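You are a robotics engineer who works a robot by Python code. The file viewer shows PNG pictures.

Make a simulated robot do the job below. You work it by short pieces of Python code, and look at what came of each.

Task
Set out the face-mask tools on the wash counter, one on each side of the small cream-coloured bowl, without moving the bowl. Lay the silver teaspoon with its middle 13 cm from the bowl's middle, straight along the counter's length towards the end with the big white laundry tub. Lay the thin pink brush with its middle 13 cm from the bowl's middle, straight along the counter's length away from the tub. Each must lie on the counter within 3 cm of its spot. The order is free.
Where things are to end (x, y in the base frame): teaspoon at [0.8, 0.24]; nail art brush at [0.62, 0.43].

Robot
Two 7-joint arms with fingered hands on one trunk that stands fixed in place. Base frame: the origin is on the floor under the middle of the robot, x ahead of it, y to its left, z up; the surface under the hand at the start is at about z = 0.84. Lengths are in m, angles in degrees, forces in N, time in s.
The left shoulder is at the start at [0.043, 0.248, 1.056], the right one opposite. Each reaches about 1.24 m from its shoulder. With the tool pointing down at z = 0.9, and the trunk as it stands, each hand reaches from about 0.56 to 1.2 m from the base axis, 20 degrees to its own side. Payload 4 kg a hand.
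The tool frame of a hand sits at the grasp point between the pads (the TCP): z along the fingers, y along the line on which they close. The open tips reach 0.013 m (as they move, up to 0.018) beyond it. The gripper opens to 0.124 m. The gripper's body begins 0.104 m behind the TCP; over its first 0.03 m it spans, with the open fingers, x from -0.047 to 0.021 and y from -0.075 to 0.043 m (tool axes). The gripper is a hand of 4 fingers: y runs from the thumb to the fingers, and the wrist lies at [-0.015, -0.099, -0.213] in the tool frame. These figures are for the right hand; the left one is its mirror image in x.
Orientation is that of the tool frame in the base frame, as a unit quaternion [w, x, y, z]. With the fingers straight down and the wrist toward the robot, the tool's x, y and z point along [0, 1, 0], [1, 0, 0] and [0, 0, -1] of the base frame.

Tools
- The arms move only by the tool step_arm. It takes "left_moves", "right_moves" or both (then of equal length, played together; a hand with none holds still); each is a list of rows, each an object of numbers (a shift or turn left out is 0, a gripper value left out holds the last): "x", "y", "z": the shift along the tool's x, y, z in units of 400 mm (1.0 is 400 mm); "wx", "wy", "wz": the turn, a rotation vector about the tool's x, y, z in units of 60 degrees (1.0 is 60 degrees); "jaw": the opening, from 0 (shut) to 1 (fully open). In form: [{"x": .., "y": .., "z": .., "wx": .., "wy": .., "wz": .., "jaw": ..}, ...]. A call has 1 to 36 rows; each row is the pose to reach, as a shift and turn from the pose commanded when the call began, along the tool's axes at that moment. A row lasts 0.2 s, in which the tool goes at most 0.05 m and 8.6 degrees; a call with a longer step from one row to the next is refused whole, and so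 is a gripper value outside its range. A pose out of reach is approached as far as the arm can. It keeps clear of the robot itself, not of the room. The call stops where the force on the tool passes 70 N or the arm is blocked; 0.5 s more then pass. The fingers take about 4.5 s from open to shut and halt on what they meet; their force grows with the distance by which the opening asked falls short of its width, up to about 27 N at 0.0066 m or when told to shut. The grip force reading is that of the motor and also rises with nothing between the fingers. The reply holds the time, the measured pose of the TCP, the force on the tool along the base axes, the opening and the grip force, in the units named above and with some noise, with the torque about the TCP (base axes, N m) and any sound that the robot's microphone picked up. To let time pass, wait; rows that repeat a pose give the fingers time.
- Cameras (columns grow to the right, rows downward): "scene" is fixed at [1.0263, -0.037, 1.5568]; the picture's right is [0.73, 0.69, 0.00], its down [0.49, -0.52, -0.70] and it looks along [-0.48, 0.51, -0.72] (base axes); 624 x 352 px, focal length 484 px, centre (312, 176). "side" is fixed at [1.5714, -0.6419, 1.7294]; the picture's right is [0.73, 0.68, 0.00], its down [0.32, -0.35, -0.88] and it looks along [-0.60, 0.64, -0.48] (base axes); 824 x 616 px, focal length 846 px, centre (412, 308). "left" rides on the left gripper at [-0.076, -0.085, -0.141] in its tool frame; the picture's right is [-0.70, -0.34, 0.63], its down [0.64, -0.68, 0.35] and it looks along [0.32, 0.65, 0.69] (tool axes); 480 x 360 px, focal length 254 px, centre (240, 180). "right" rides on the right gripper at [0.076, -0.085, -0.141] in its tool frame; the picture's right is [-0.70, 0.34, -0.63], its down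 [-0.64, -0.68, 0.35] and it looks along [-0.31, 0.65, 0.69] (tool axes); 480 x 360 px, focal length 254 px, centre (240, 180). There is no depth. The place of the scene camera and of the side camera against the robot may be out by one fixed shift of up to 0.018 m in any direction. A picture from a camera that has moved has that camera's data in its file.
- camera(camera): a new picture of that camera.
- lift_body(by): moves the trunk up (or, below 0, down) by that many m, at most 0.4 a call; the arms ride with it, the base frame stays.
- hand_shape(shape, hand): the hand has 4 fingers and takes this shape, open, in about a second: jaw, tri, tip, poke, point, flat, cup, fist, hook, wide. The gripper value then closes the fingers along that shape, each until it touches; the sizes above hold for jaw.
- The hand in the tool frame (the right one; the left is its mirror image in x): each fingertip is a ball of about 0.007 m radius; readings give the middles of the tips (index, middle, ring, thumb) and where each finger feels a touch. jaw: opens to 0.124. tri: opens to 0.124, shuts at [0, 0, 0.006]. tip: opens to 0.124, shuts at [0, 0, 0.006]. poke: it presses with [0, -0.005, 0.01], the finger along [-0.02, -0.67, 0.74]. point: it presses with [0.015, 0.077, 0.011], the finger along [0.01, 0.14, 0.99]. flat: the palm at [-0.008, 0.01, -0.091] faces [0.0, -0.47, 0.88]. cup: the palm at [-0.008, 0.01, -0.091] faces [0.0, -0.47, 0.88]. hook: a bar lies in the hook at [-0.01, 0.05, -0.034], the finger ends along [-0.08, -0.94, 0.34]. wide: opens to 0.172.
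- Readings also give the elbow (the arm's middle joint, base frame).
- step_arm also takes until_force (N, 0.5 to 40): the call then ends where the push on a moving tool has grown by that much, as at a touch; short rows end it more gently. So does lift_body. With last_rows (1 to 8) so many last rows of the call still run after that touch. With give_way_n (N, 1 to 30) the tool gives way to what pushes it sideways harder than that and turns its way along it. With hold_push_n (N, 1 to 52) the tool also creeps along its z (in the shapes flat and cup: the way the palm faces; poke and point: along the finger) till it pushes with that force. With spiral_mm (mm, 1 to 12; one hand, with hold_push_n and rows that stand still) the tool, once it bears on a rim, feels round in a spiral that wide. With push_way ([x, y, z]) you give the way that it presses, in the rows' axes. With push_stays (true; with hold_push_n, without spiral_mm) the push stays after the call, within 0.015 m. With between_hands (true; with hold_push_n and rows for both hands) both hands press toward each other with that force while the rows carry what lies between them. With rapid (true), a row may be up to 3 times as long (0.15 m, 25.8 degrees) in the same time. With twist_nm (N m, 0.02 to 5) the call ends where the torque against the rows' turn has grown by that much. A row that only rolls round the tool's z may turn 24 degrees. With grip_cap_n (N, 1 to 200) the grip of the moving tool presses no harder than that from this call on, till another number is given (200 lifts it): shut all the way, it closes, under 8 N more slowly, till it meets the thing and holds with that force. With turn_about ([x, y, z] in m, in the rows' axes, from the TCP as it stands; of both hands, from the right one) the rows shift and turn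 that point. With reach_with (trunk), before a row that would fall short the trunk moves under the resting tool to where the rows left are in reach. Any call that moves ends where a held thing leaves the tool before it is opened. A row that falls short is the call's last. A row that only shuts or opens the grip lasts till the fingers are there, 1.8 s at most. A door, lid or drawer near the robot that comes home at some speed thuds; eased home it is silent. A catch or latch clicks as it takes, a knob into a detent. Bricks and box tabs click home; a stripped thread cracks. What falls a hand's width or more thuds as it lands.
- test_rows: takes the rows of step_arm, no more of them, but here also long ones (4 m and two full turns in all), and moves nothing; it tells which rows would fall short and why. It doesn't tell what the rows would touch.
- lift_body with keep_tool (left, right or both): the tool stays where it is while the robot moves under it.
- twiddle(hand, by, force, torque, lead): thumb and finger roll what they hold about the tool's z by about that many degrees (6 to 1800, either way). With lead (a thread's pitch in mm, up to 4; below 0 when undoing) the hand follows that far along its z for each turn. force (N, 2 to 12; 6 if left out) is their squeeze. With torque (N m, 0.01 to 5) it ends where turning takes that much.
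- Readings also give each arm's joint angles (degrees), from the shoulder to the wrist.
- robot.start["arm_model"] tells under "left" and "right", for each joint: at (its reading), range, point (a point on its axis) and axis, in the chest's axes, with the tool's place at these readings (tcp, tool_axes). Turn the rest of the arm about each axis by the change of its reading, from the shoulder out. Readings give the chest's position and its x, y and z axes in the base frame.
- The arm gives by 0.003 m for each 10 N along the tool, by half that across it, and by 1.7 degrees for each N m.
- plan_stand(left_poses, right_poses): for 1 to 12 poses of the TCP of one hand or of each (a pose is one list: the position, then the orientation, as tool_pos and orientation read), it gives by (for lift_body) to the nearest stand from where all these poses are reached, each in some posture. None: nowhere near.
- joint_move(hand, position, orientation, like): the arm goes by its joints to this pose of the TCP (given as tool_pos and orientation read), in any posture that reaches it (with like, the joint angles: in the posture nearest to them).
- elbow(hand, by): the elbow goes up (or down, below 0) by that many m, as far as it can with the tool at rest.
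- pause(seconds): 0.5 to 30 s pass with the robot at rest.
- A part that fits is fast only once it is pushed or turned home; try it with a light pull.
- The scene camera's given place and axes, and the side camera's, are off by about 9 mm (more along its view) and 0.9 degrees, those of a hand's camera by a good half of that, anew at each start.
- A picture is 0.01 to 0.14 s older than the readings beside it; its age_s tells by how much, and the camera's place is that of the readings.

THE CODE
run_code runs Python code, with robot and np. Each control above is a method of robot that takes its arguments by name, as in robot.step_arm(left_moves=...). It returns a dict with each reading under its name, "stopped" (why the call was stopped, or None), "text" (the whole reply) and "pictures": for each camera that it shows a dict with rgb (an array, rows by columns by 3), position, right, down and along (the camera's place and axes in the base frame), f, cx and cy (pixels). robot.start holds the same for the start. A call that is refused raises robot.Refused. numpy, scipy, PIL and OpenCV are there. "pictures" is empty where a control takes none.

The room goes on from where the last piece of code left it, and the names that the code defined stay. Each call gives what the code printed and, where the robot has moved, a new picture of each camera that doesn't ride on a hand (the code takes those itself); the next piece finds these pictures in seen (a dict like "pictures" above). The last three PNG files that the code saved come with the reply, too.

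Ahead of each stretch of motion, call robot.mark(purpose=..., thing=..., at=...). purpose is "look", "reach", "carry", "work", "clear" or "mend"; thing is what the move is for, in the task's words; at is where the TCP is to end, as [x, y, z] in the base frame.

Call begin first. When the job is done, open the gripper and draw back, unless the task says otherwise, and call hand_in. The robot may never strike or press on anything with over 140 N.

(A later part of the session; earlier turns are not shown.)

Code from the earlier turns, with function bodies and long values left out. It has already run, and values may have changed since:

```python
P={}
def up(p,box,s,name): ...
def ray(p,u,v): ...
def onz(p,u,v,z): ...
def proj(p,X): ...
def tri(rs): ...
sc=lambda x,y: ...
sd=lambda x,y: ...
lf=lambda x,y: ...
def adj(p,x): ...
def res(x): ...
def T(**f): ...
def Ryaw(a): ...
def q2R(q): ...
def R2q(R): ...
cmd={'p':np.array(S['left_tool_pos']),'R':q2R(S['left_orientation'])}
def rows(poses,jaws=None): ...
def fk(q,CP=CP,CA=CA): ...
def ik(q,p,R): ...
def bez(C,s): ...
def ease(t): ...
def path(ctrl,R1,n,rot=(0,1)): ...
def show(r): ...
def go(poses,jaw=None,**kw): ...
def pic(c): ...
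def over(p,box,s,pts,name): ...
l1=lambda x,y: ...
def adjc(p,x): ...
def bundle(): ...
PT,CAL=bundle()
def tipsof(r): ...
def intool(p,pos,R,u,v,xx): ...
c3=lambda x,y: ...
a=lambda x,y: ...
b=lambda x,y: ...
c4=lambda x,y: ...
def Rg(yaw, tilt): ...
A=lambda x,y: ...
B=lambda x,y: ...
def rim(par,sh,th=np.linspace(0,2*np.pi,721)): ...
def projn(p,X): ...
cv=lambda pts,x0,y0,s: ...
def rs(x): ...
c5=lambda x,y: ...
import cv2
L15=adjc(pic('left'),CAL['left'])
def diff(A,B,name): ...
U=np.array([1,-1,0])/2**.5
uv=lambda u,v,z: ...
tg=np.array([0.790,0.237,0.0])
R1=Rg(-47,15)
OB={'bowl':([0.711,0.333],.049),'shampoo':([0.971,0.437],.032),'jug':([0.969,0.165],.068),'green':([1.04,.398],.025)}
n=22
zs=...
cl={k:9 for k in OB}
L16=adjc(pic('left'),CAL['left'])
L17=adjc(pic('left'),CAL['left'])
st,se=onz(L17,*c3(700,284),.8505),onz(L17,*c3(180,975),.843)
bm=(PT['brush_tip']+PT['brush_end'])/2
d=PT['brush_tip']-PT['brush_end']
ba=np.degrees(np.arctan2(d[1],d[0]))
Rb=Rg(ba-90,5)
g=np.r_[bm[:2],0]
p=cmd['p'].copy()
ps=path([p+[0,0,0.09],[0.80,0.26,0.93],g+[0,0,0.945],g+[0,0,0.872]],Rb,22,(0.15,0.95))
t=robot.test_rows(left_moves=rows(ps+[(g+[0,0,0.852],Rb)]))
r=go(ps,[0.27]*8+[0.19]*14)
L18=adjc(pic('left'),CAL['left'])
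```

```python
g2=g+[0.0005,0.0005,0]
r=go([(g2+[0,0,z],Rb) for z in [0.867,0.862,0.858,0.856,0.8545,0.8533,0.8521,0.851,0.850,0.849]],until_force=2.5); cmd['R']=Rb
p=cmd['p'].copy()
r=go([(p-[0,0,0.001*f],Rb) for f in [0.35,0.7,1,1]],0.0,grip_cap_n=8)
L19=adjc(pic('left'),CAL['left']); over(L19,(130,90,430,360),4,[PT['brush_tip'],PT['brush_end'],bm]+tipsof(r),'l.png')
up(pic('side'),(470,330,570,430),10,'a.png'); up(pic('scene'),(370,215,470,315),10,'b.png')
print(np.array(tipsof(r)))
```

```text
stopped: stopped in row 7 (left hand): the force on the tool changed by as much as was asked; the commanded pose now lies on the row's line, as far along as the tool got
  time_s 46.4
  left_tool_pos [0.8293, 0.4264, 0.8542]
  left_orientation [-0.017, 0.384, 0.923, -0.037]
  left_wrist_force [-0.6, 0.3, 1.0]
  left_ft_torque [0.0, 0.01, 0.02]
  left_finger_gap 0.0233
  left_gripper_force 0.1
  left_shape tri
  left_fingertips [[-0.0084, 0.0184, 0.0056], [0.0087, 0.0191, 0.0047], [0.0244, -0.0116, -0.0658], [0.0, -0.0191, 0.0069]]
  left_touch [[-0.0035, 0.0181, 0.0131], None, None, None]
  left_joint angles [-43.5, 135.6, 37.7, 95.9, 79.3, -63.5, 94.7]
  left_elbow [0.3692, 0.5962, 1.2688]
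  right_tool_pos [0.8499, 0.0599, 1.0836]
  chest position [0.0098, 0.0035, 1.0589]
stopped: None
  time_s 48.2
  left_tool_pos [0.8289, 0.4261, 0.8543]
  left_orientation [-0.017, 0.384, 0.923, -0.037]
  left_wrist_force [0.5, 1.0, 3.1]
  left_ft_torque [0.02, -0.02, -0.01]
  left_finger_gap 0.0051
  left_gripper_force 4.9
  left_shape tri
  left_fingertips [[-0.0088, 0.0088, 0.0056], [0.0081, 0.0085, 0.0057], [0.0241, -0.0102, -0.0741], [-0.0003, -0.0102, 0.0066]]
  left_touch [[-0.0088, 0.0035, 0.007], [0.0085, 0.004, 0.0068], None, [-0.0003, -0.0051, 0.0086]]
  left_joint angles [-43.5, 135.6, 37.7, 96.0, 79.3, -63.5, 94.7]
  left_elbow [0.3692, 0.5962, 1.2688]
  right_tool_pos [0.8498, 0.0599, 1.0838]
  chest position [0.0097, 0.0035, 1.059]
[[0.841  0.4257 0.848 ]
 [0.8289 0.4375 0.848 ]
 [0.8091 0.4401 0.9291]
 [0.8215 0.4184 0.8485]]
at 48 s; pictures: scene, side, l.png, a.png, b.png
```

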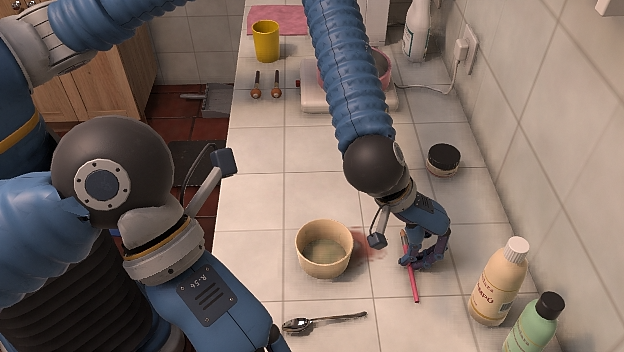

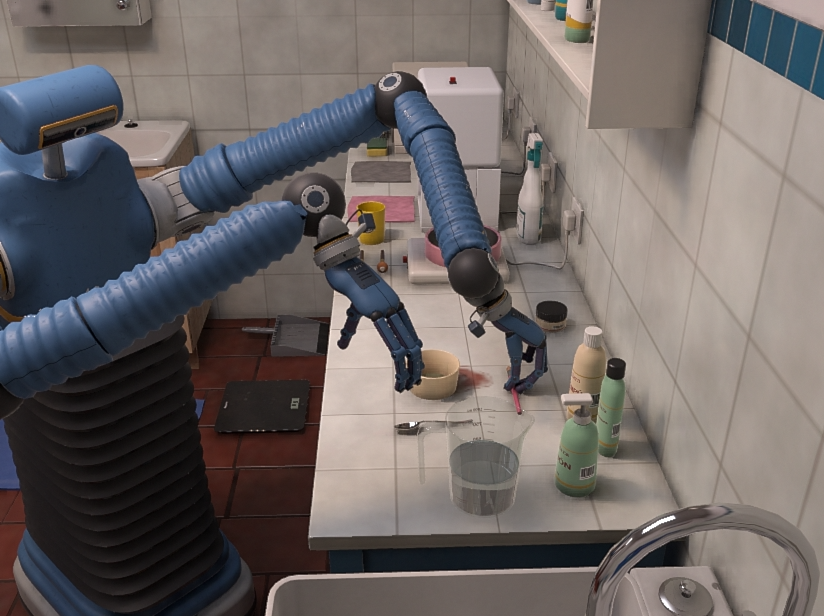

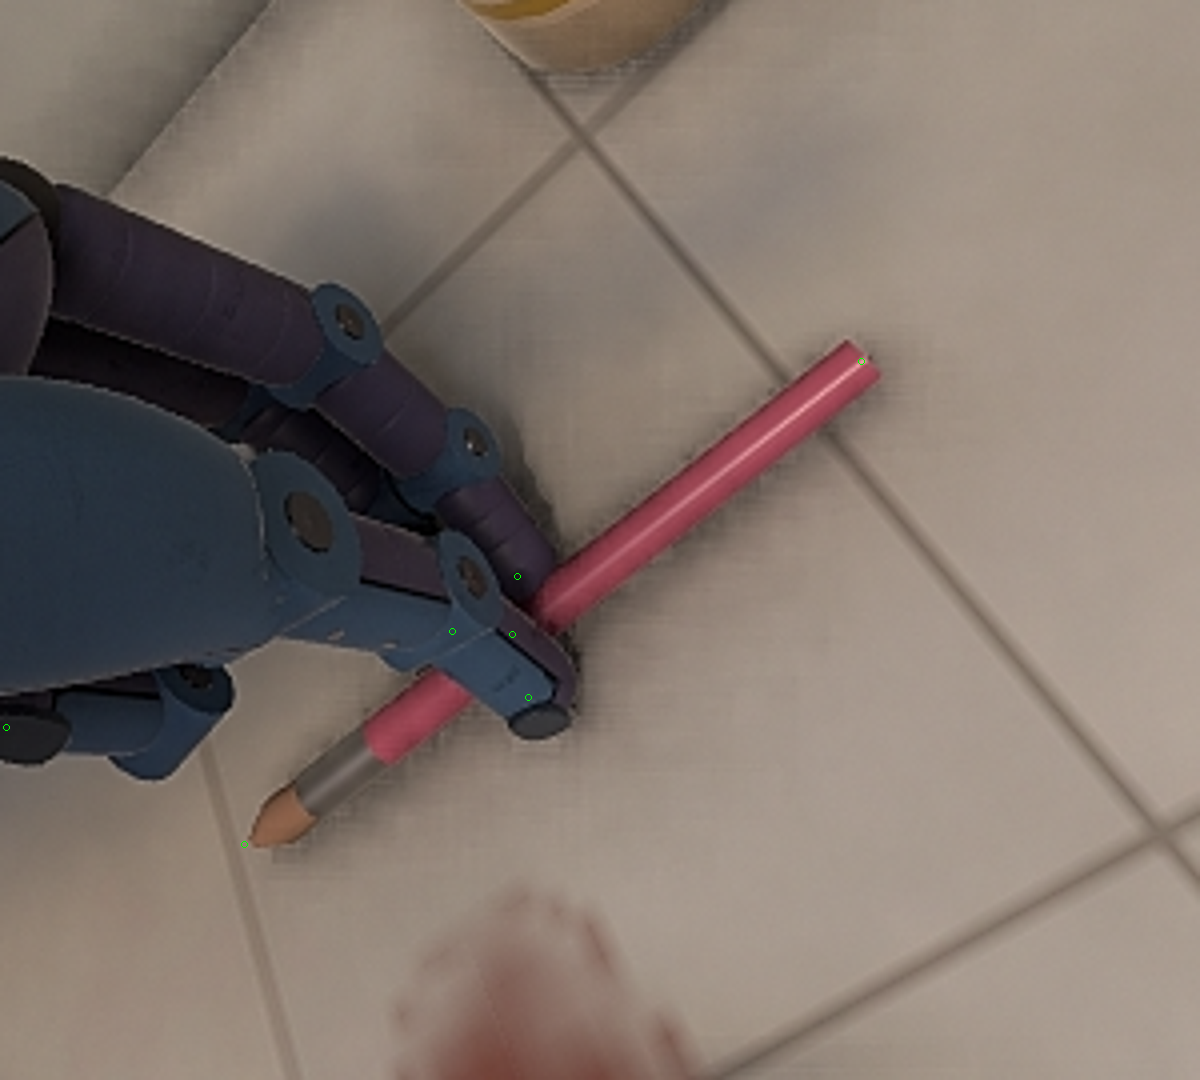

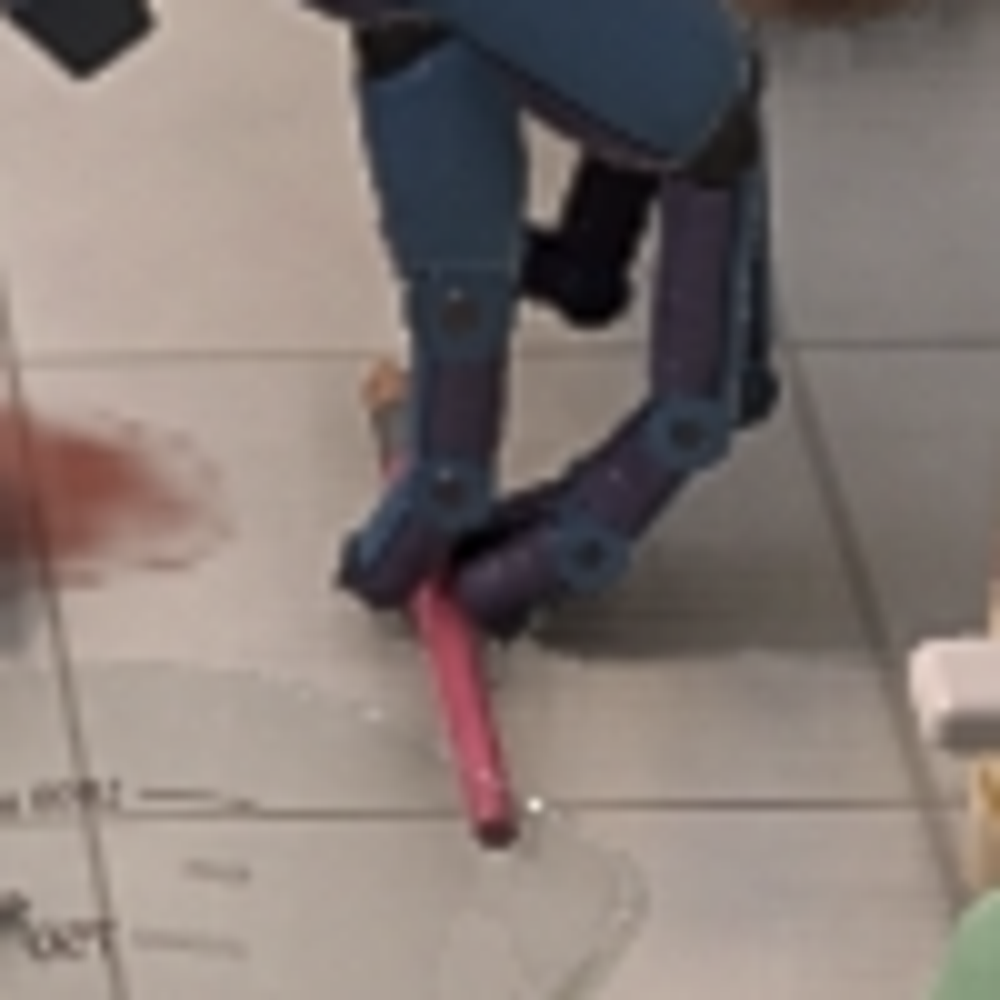

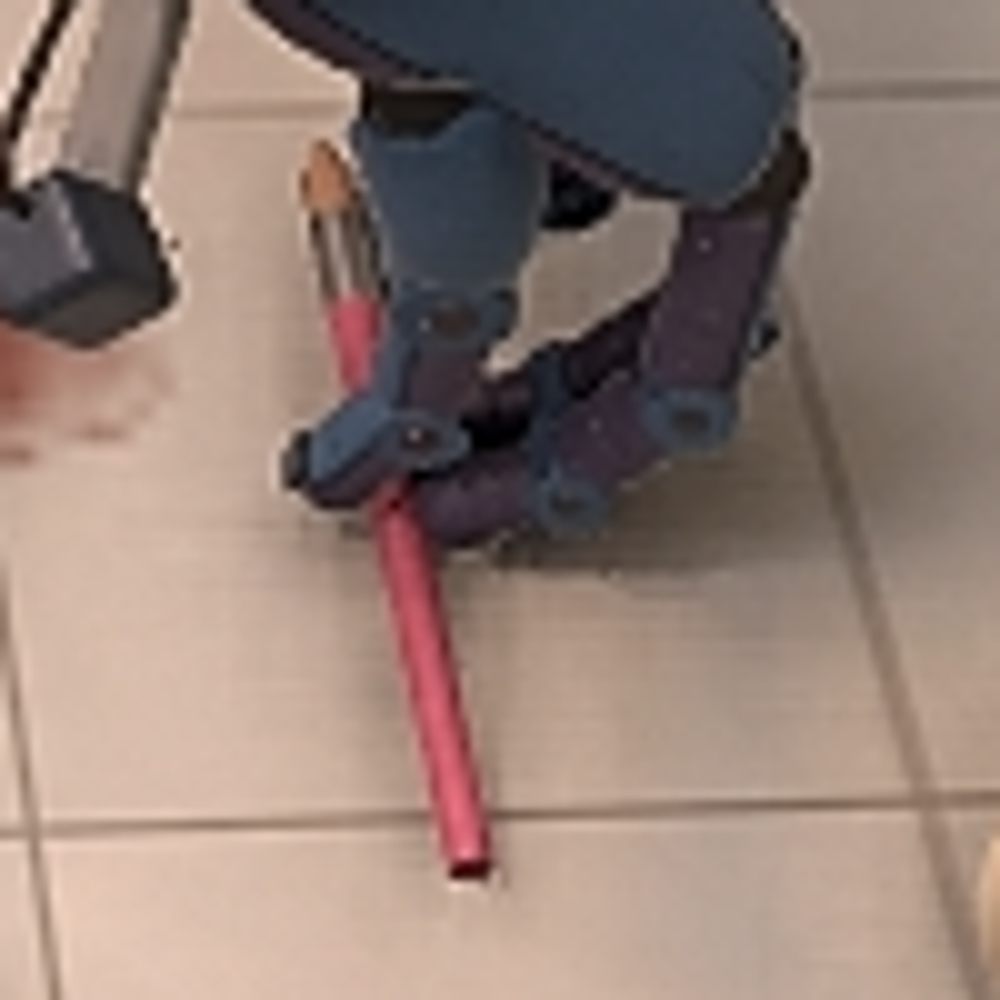

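```python
robot.mark(purpose='carry',thing='thin pink brush',at=[0.619,0.428,0.855])
p=cmd['p'].copy()
r=go([(p+[0,0,dz],Rb) for dz in [0.0015,0.003,0.0045]])
L20=adjc(pic('left'),CAL['left']); diff(L19,L20,'d.png')
up(pic('side'),(470,330,570,430),10,'a.png')
```

```text
stopped: None
  time_s 49.2
  left_tool_pos [0.8297, 0.4267, 0.8576]
  left_orientation [-0.017, 0.384, 0.923, -0.037]
  left_wrist_force [0.2, -0.1, 0.1]
  left_ft_torque [0.01, 0.0, 0.02]
  left_finger_gap 0.005
  left_gripper_force 5.4
  left_shape tri
  left_fingertips [[-0.0088, 0.0088, 0.0056], [0.0081, 0.0085, 0.0057], [0.024, -0.0088, -0.0753], [-0.0003, -0.0102, 0.0066]]
  left_touch [[-0.0089, 0.0036, 0.0076], [0.0076, 0.0039, 0.0074], None, [0.0002, -0.0047, 0.0083]]
  left_joint angles [-43.3, 135.6, 37.7, 95.9, 79.5, -63.7, 94.5]
  left_elbow [0.3698, 0.5954, 1.2681]
  right_tool_pos [0.8498, 0.06, 1.0838]
  chest position [0.0099, 0.0036, 1.0589]
at 49 s; pictures: scene, side, d.png, a.png
```

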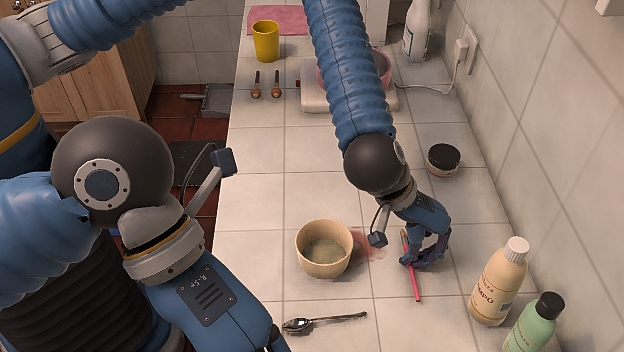

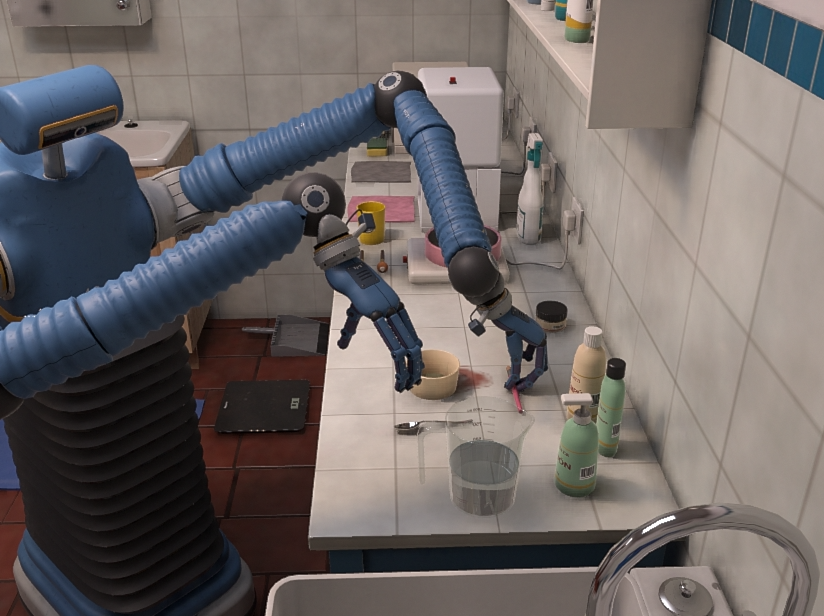

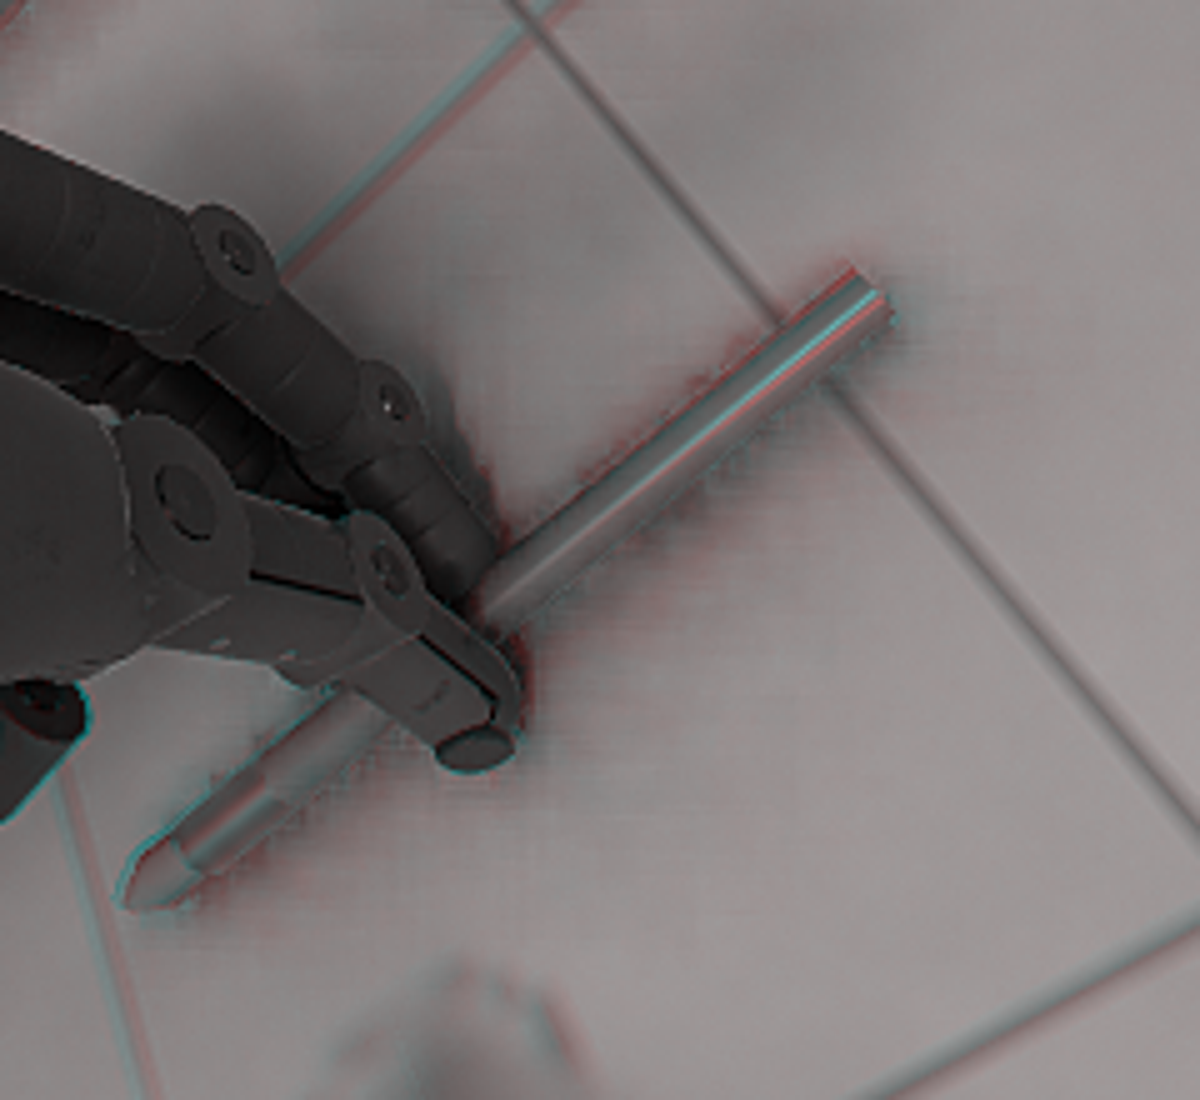

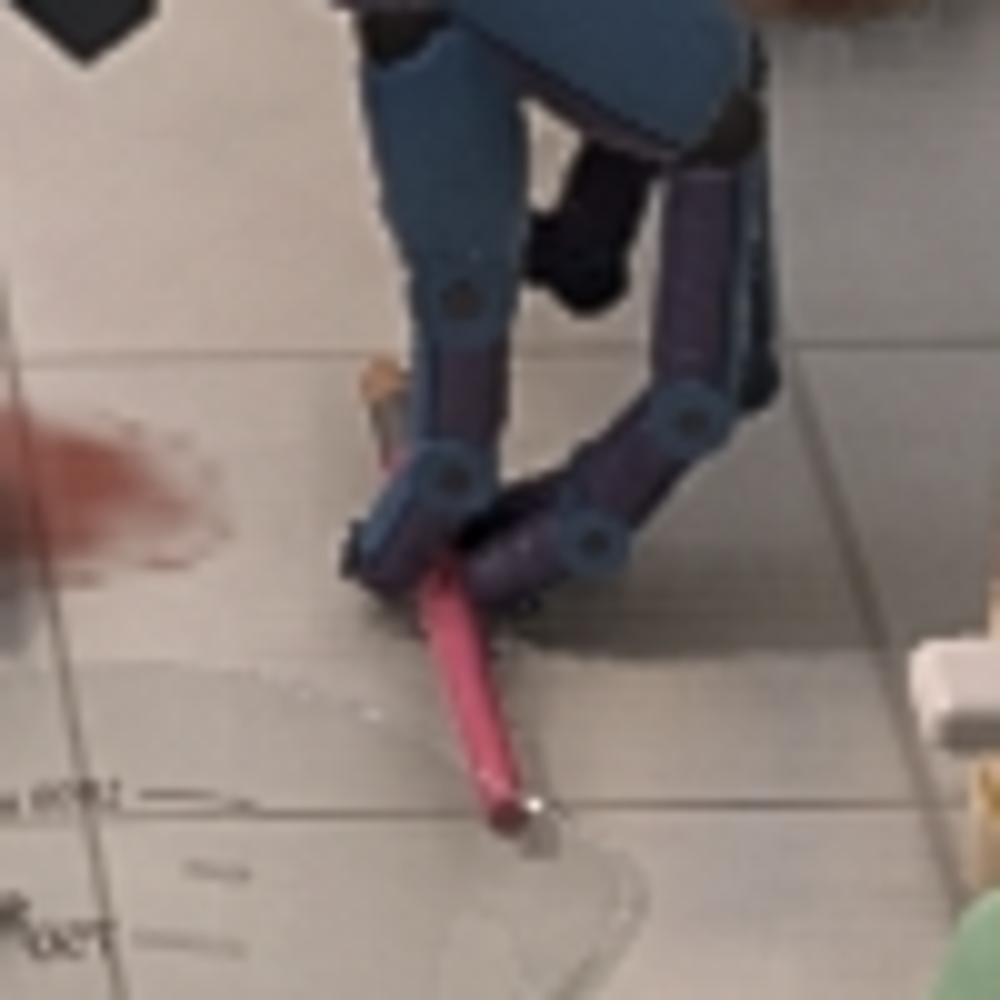

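```python
R2=Rg(-43,5); tb=np.array([0.619,0.428,0.0]); n=20
ps=path([[0.76,0.505,0.858],[0.675,0.525,0.858],tb+[0,0,0.858]],R2,n,(0.1,1.0))
zs=np.interp(np.arange(1,n+1),[0,1,2,3,4,5,15,17,19,20],[cmd['p'][2],.861,.866,.872,.876,.878,.878,.874,.867,.865])
ps=[(np.r_[p[:2],z],R) for (p,R),z in zip(ps,zs)]
OB['jar']=([0.739,0.668],.032)
cl={k:9 for k in OB}
for p,R in ps:
    pts=[p+R[:,0]*s_+R[:,1]*w for s_ in np.linspace(-.078,.078,13) for w in(-.005,.005)]+[p+R@np.array(t) for t in [(0.047,0.06,-0.05),(-0.024,0.06,-0.05),(0,-0.025,-0.0)]]
    for k,(c,rad) in OB.items(): cl[k]=min(cl[k],float(min(np.linalg.norm(q[:2]-c) for q in pts)-rad))
print(cl); assert min(cl.values())>0.018
r=go(ps)
L21=adjc(pic('left'),CAL['left']); diff(L20,L21,'d.png'); over(L21,(0,0,480,360),2,tipsof(r),'l.png')
```

```text
{'bowl': 0.01960950853172605, 'shampoo': 0.05057433665193328, 'jug': 0.15449995317905724, 'green': 0.12975526223515021, 'jar': 0.06819638773246957}
stopped: None
  time_s 53.5
  left_tool_pos [0.6207, 0.4259, 0.8654]
  left_orientation [-0.039, 0.915, 0.4, -0.018]
  left_wrist_force [0.4, -0.1, -1.0]
  left_ft_torque [0.01, -0.03, 0.01]
  left_finger_gap 0.005
  left_gripper_force 5.1
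  left_shape tri
  left_fingertips [[-0.0088, 0.0088, 0.0056], [0.0081, 0.0085, 0.0057], [0.024, -0.0088, -0.0753], [-0.0003, -0.0102, 0.0066]]
  left_touch [[-0.0088, 0.004, 0.0084], [0.0077, 0.0033, 0.0072], None, [0.0002, -0.0039, 0.0089]]
  left_joint angles [-29.2, 105.1, 36.1, 118.2, 102.8, -49.5, -7.9]
  left_elbow [0.1632, 0.7458, 1.1543]
  right_tool_pos [0.8499, 0.0599, 1.0837]
  chest position [0.0099, 0.0035, 1.058]
at 54 s; pictures: scene, side, d.png, l.png
```

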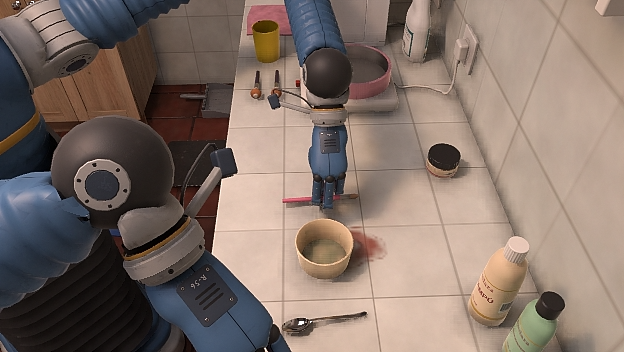

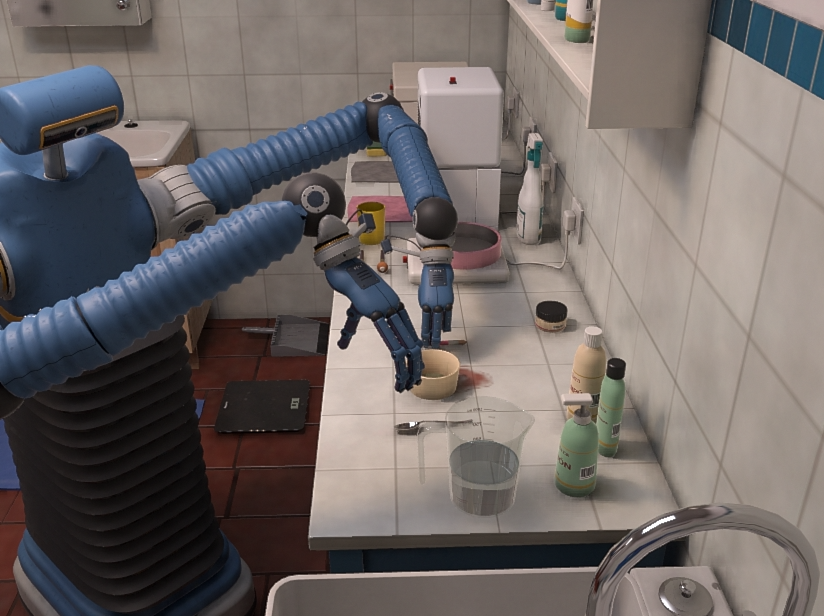

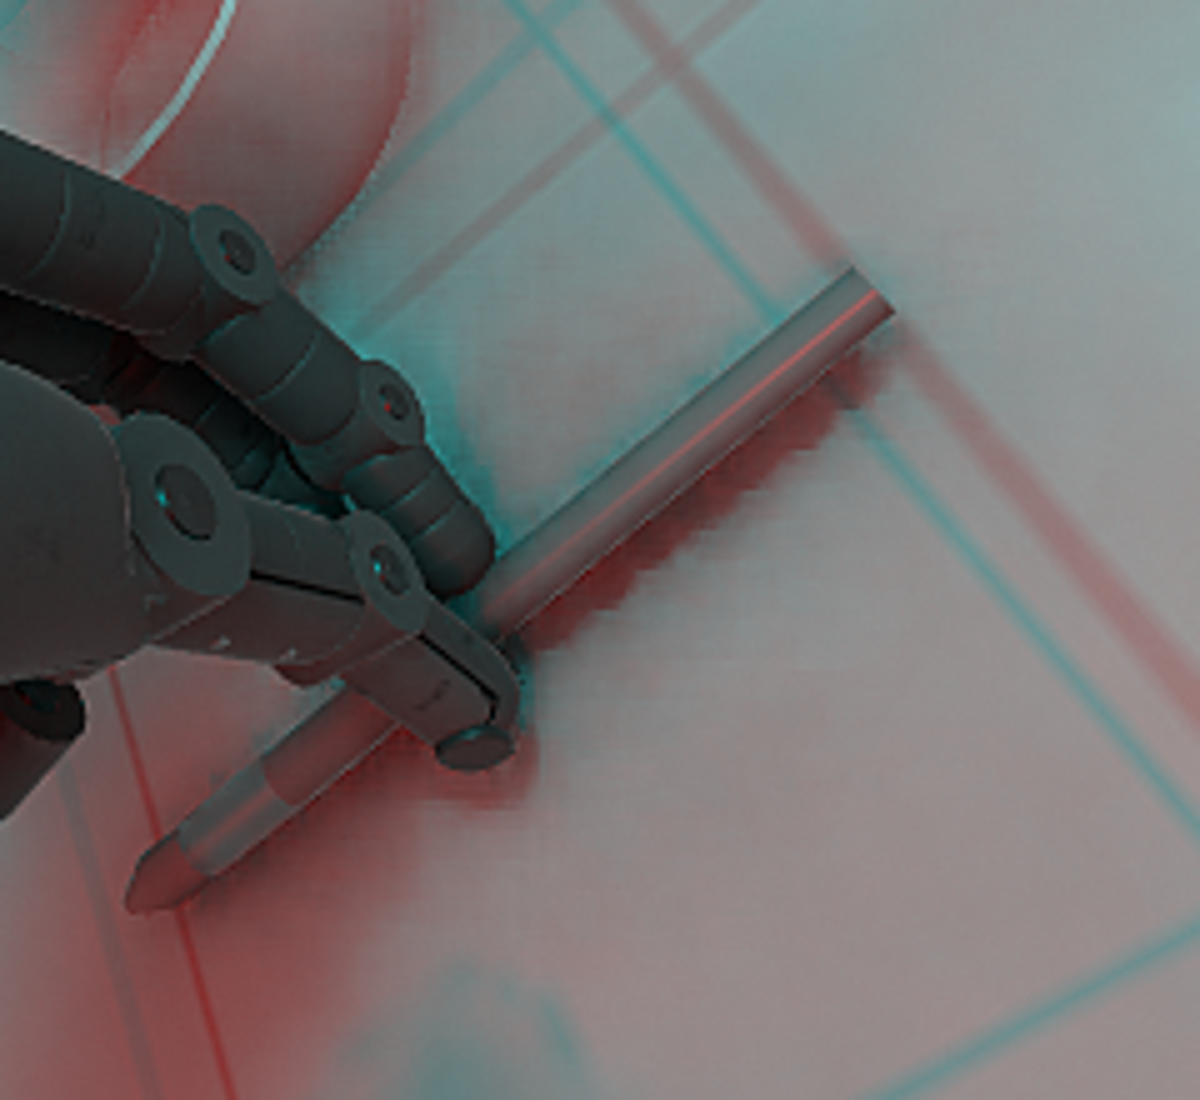

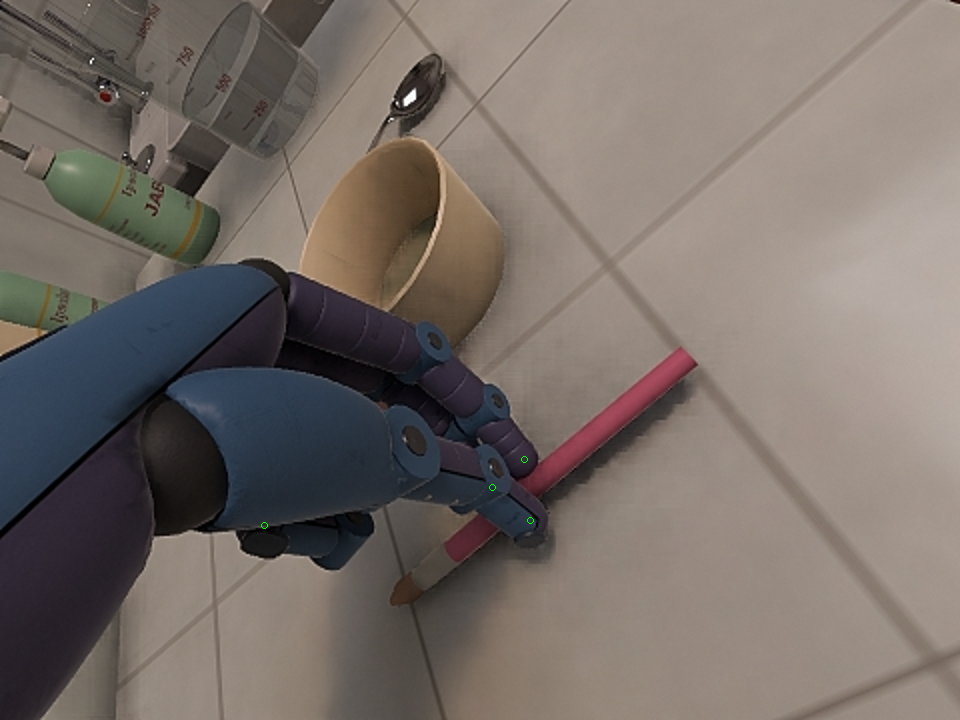

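```python
p=cmd['p'].copy()
r=go([(p+[0,0.0015,-dz],R2) for dz in [0.004,0.0075,0.0092,0.0104,0.0116,0.0128,0.014]],until_force=2); cmd['R']=R2
robot.mark(purpose='clear',thing='thin pink brush',at=[0.57,0.50,1.02])
p=cmd['p'].copy()
r=go([(p+[0,0,dz],R2) for dz in [0,0.0004,0.0009,0.0013]],0.17)
L22=adjc(pic('left'),CAL['left']); over(L22,(170,120,410,340),5,tipsof(r),'l.png')
```

```text
stopped: stopped in row 6 (left hand): the force on the tool changed by as much as was asked; the commanded pose now lies on the row's line, as far along as the tool got
  time_s 55.3
  left_tool_pos [0.6204, 0.428, 0.8548]
  left_orientation [-0.039, 0.915, 0.4, -0.018]
  left_wrist_force [0.0, -0.2, 0.1]
  left_ft_torque [0.01, -0.02, -0.02]
  left_finger_gap 0.005
  left_gripper_force 5.2
  left_shape tri
  left_fingertips [[-0.0088, 0.0088, 0.0056], [0.0079, 0.0078, 0.0053], [0.024, -0.0088, -0.0753], [-0.0003, -0.0102, 0.0066]]
  left_touch [[-0.0094, 0.004, 0.0085], [0.0085, 0.0035, 0.0078], None, [0.0, -0.0037, 0.0096]]
  left_joint angles [-29.8, 105.0, 35.5, 118.2, 102.3, -48.6, -8.0]
  left_elbow [0.1632, 0.7436, 1.1574]
  right_tool_pos [0.8498, 0.06, 1.0837]
  chest position [0.0097, 0.0034, 1.058]
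stopped: None
  time_s 57.0
  left_tool_pos [0.6195, 0.4276, 0.8571]
  left_orientation [-0.038, 0.916, 0.4, -0.017]
  left_wrist_force [0.4, -0.3, 0.4]
  left_ft_torque [-0.02, -0.02, 0.01]
  left_finger_gap 0.021
  left_gripper_force 0.1
  left_shape tri
  left_fingertips [[-0.0087, 0.0174, 0.0051], [0.0078, 0.0182, 0.0045], [0.0238, -0.0107, -0.0668], [-0.0001, -0.0173, 0.0066]]
  left_joint angles [-29.6, 104.8, 35.5, 118.3, 102.3, -48.8, -8.0]
  left_elbow [0.1614, 0.7429, 1.1538]
  right_tool_pos [0.8498, 0.06, 1.0838]
  chest position [0.0098, 0.0035, 1.0581]
at 57 s; pictures: scene, side, l.png
```

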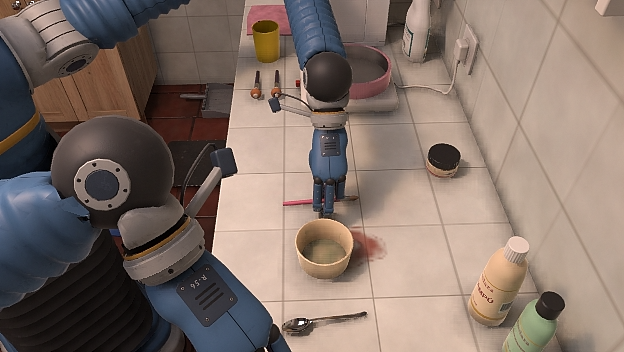

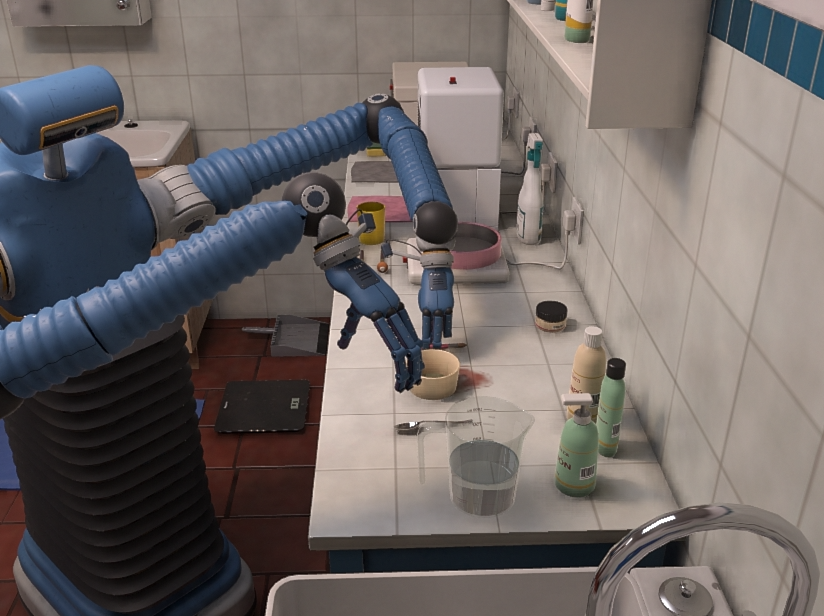

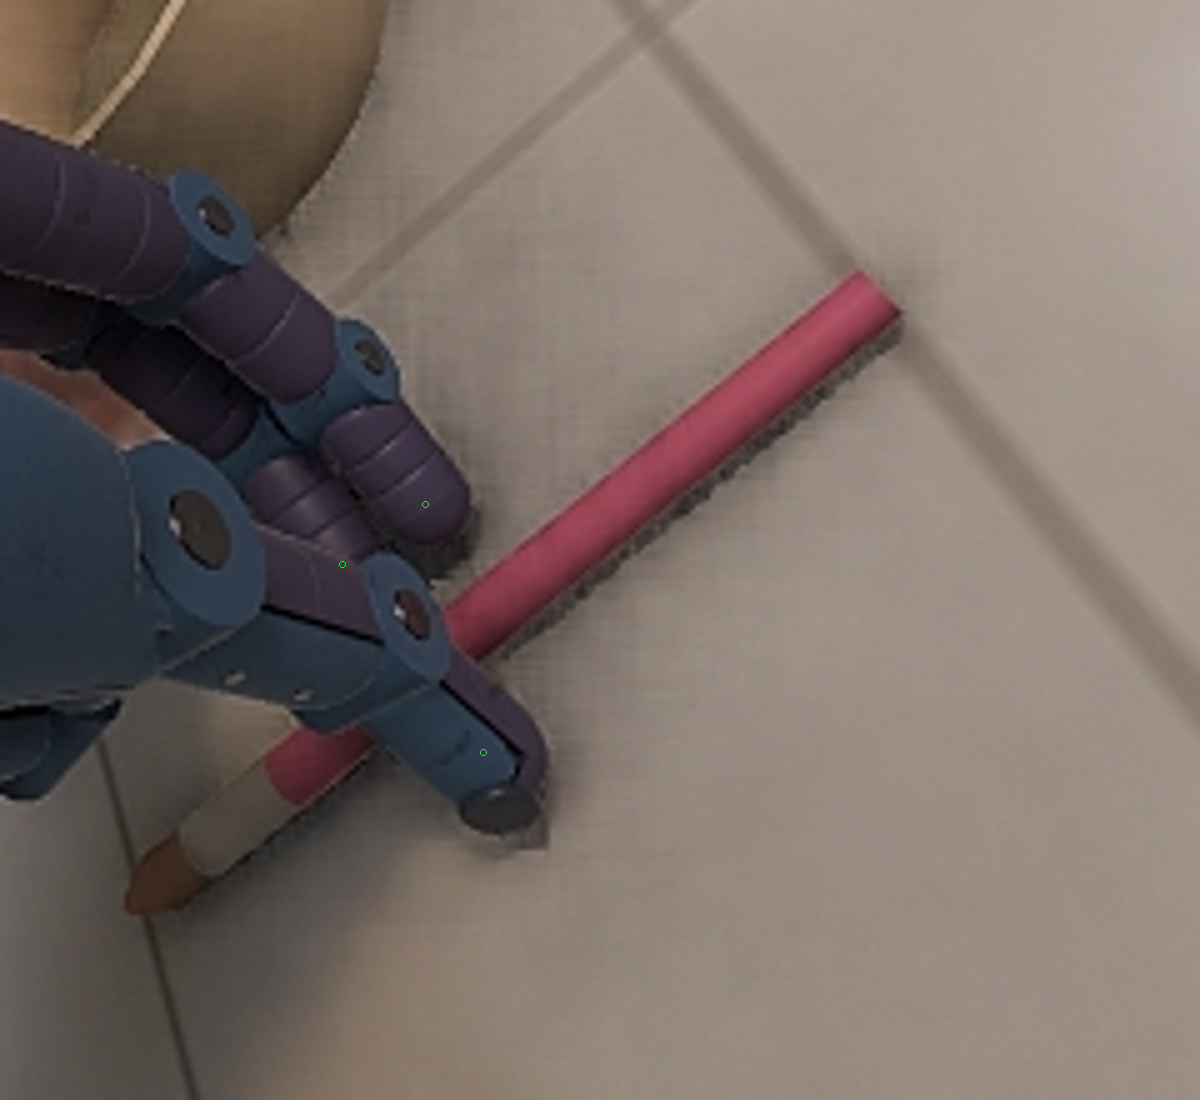

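```python
p=cmd['p'].copy(); n=18
ps=path([p+[0,0,0.10],[0.59,0.475,1.0],[0.57,0.50,1.02]],Rg(-35,0),n,(0.3,1))
r=go(ps,[0.17,0.17,0.21,0.25]+[1.0]*(n-4))
Sc=adjc(pic('scene'),CAL['scene']); L23=adjc(pic('left'),CAL['left'])
over(Sc,(260,175,400,345),7,[[0.8,0.24,0.845],[0.62,0.43,0.845]],'a.png')
g1=cv2.cvtColor(np.asarray(P['side']['rgb']).astype(np.uint8),cv2.COLOR_RGB2GRAY); g2=cv2.cvtColor(np.asarray(pic('side')['rgb']).astype(np.uint8),cv2.COLOR_RGB2GRAY)
up({'rgb':np.dstack([g1,g2,g2])},(300,120,680,540),3,'d.png')
```

```text
stopped: None
  time_s 60.9
  left_tool_pos [0.5701, 0.5004, 1.0199]
  left_orientation [-0.002, 0.888, 0.46, 0.001]
  left_wrist_force [-0.3, 0.0, -0.4]
  left_ft_torque [0.02, 0.03, -0.03]
  left_finger_gap 0.1152
  left_gripper_force 0.0
  left_shape tri
  left_fingertips [[-0.0088, 0.0691, 0.0042], [0.009, 0.0688, 0.0053], [0.0238, -0.0107, -0.0668], [-0.0003, -0.0692, 0.0011]]
  left_joint angles [-10.3, 92.1, 41.1, 117.9, 104.5, -71.1, -4.4]
  left_elbow [0.0825, 0.7669, 1.0826]
  right_tool_pos [0.8499, 0.06, 1.0837]
  chest position [0.0094, 0.0039, 1.0581]
at 63 s; pictures: scene, side, a.png, d.png
```

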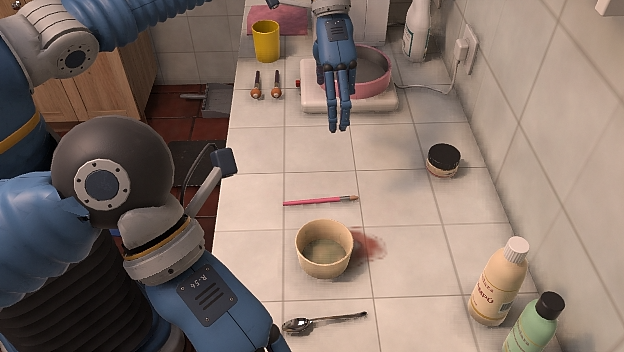

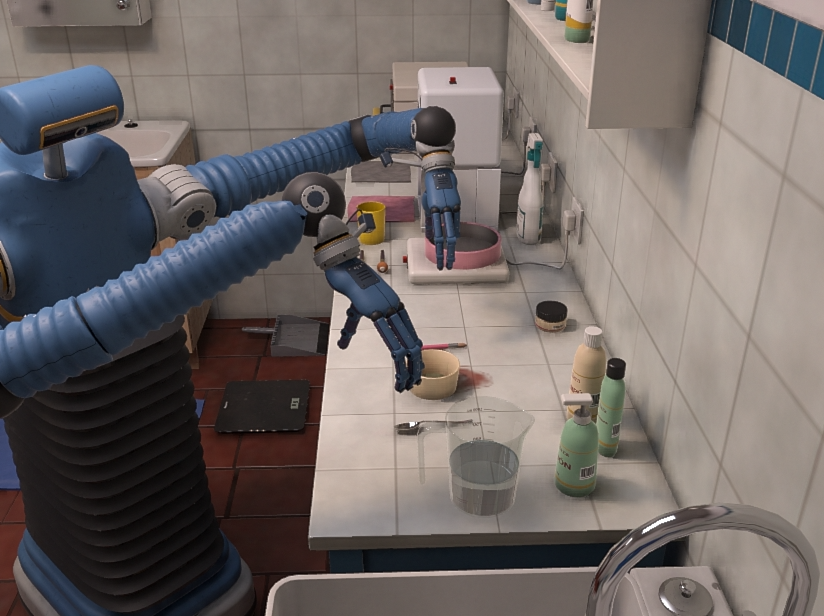

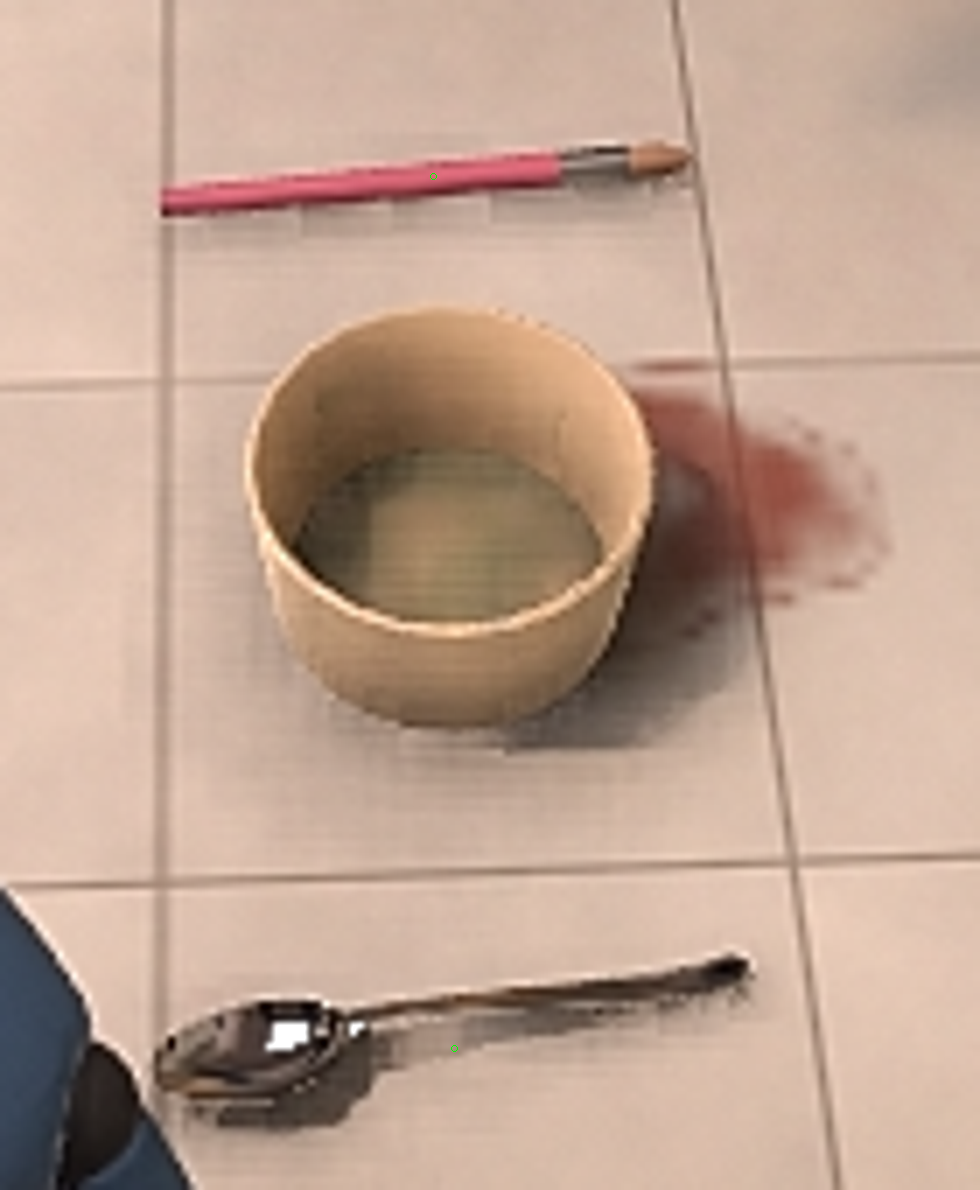

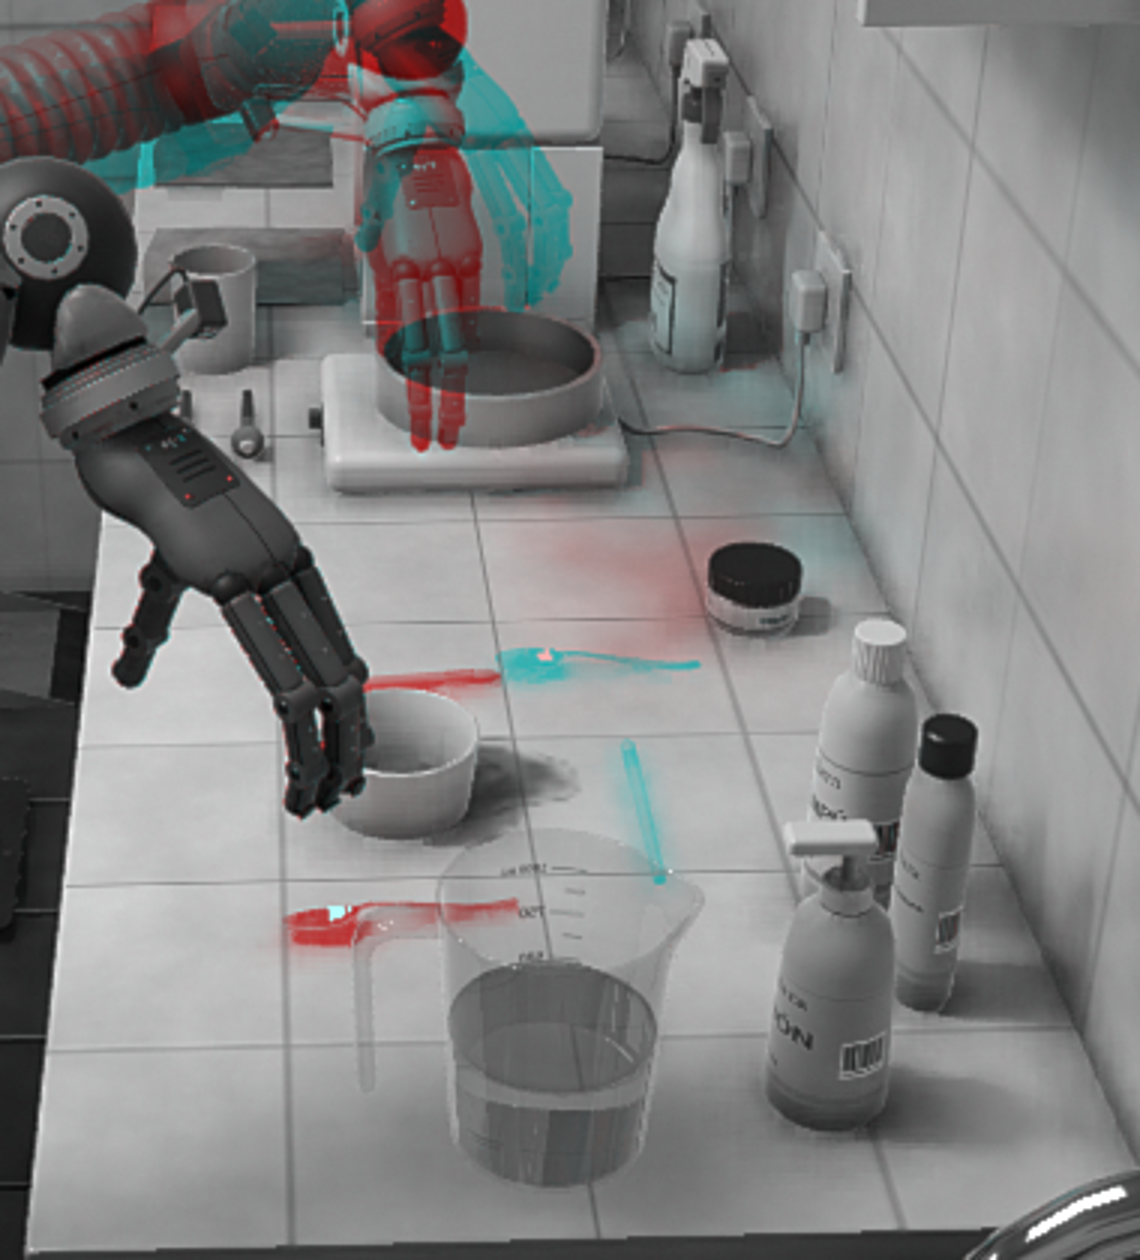

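```python
c7=lambda x,y:(260+x/7,175+y/7)
b_=(onz(Sc,*c7(162,203),.846)+onz(Sc,*c7(692,156),.846))/2
s_=(onz(Sc,*c7(155,1066),.852)+onz(Sc,*c7(750,965),.844))/2
w_=(onz(Sc,*c7(445,306),.888)+onz(Sc,*c7(455,634),.888))/2
print('bowl',w_)
for nme,q,t,sg in [('brush',b_,[.62,.43],-1),('spoon',s_,[.8,.24],1)]:
    print(nme,q,np.linalg.norm(q[:2]-t),np.linalg.norm((q-w_-sg*.13*U)[:2]))
```

```text
bowl [0.7107 0.3358 0.888 ]
brush [0.6204 0.4277 0.846 ] 0.0023335258499954407 0.0016415065738619372
spoon [0.7959 0.2454 0.848 ] 0.006784401184755099 0.006883158403953507
at 63 s; pictures: none, as the robot has not moved
```

Request:
hand_in()

```text
Handed in.
```

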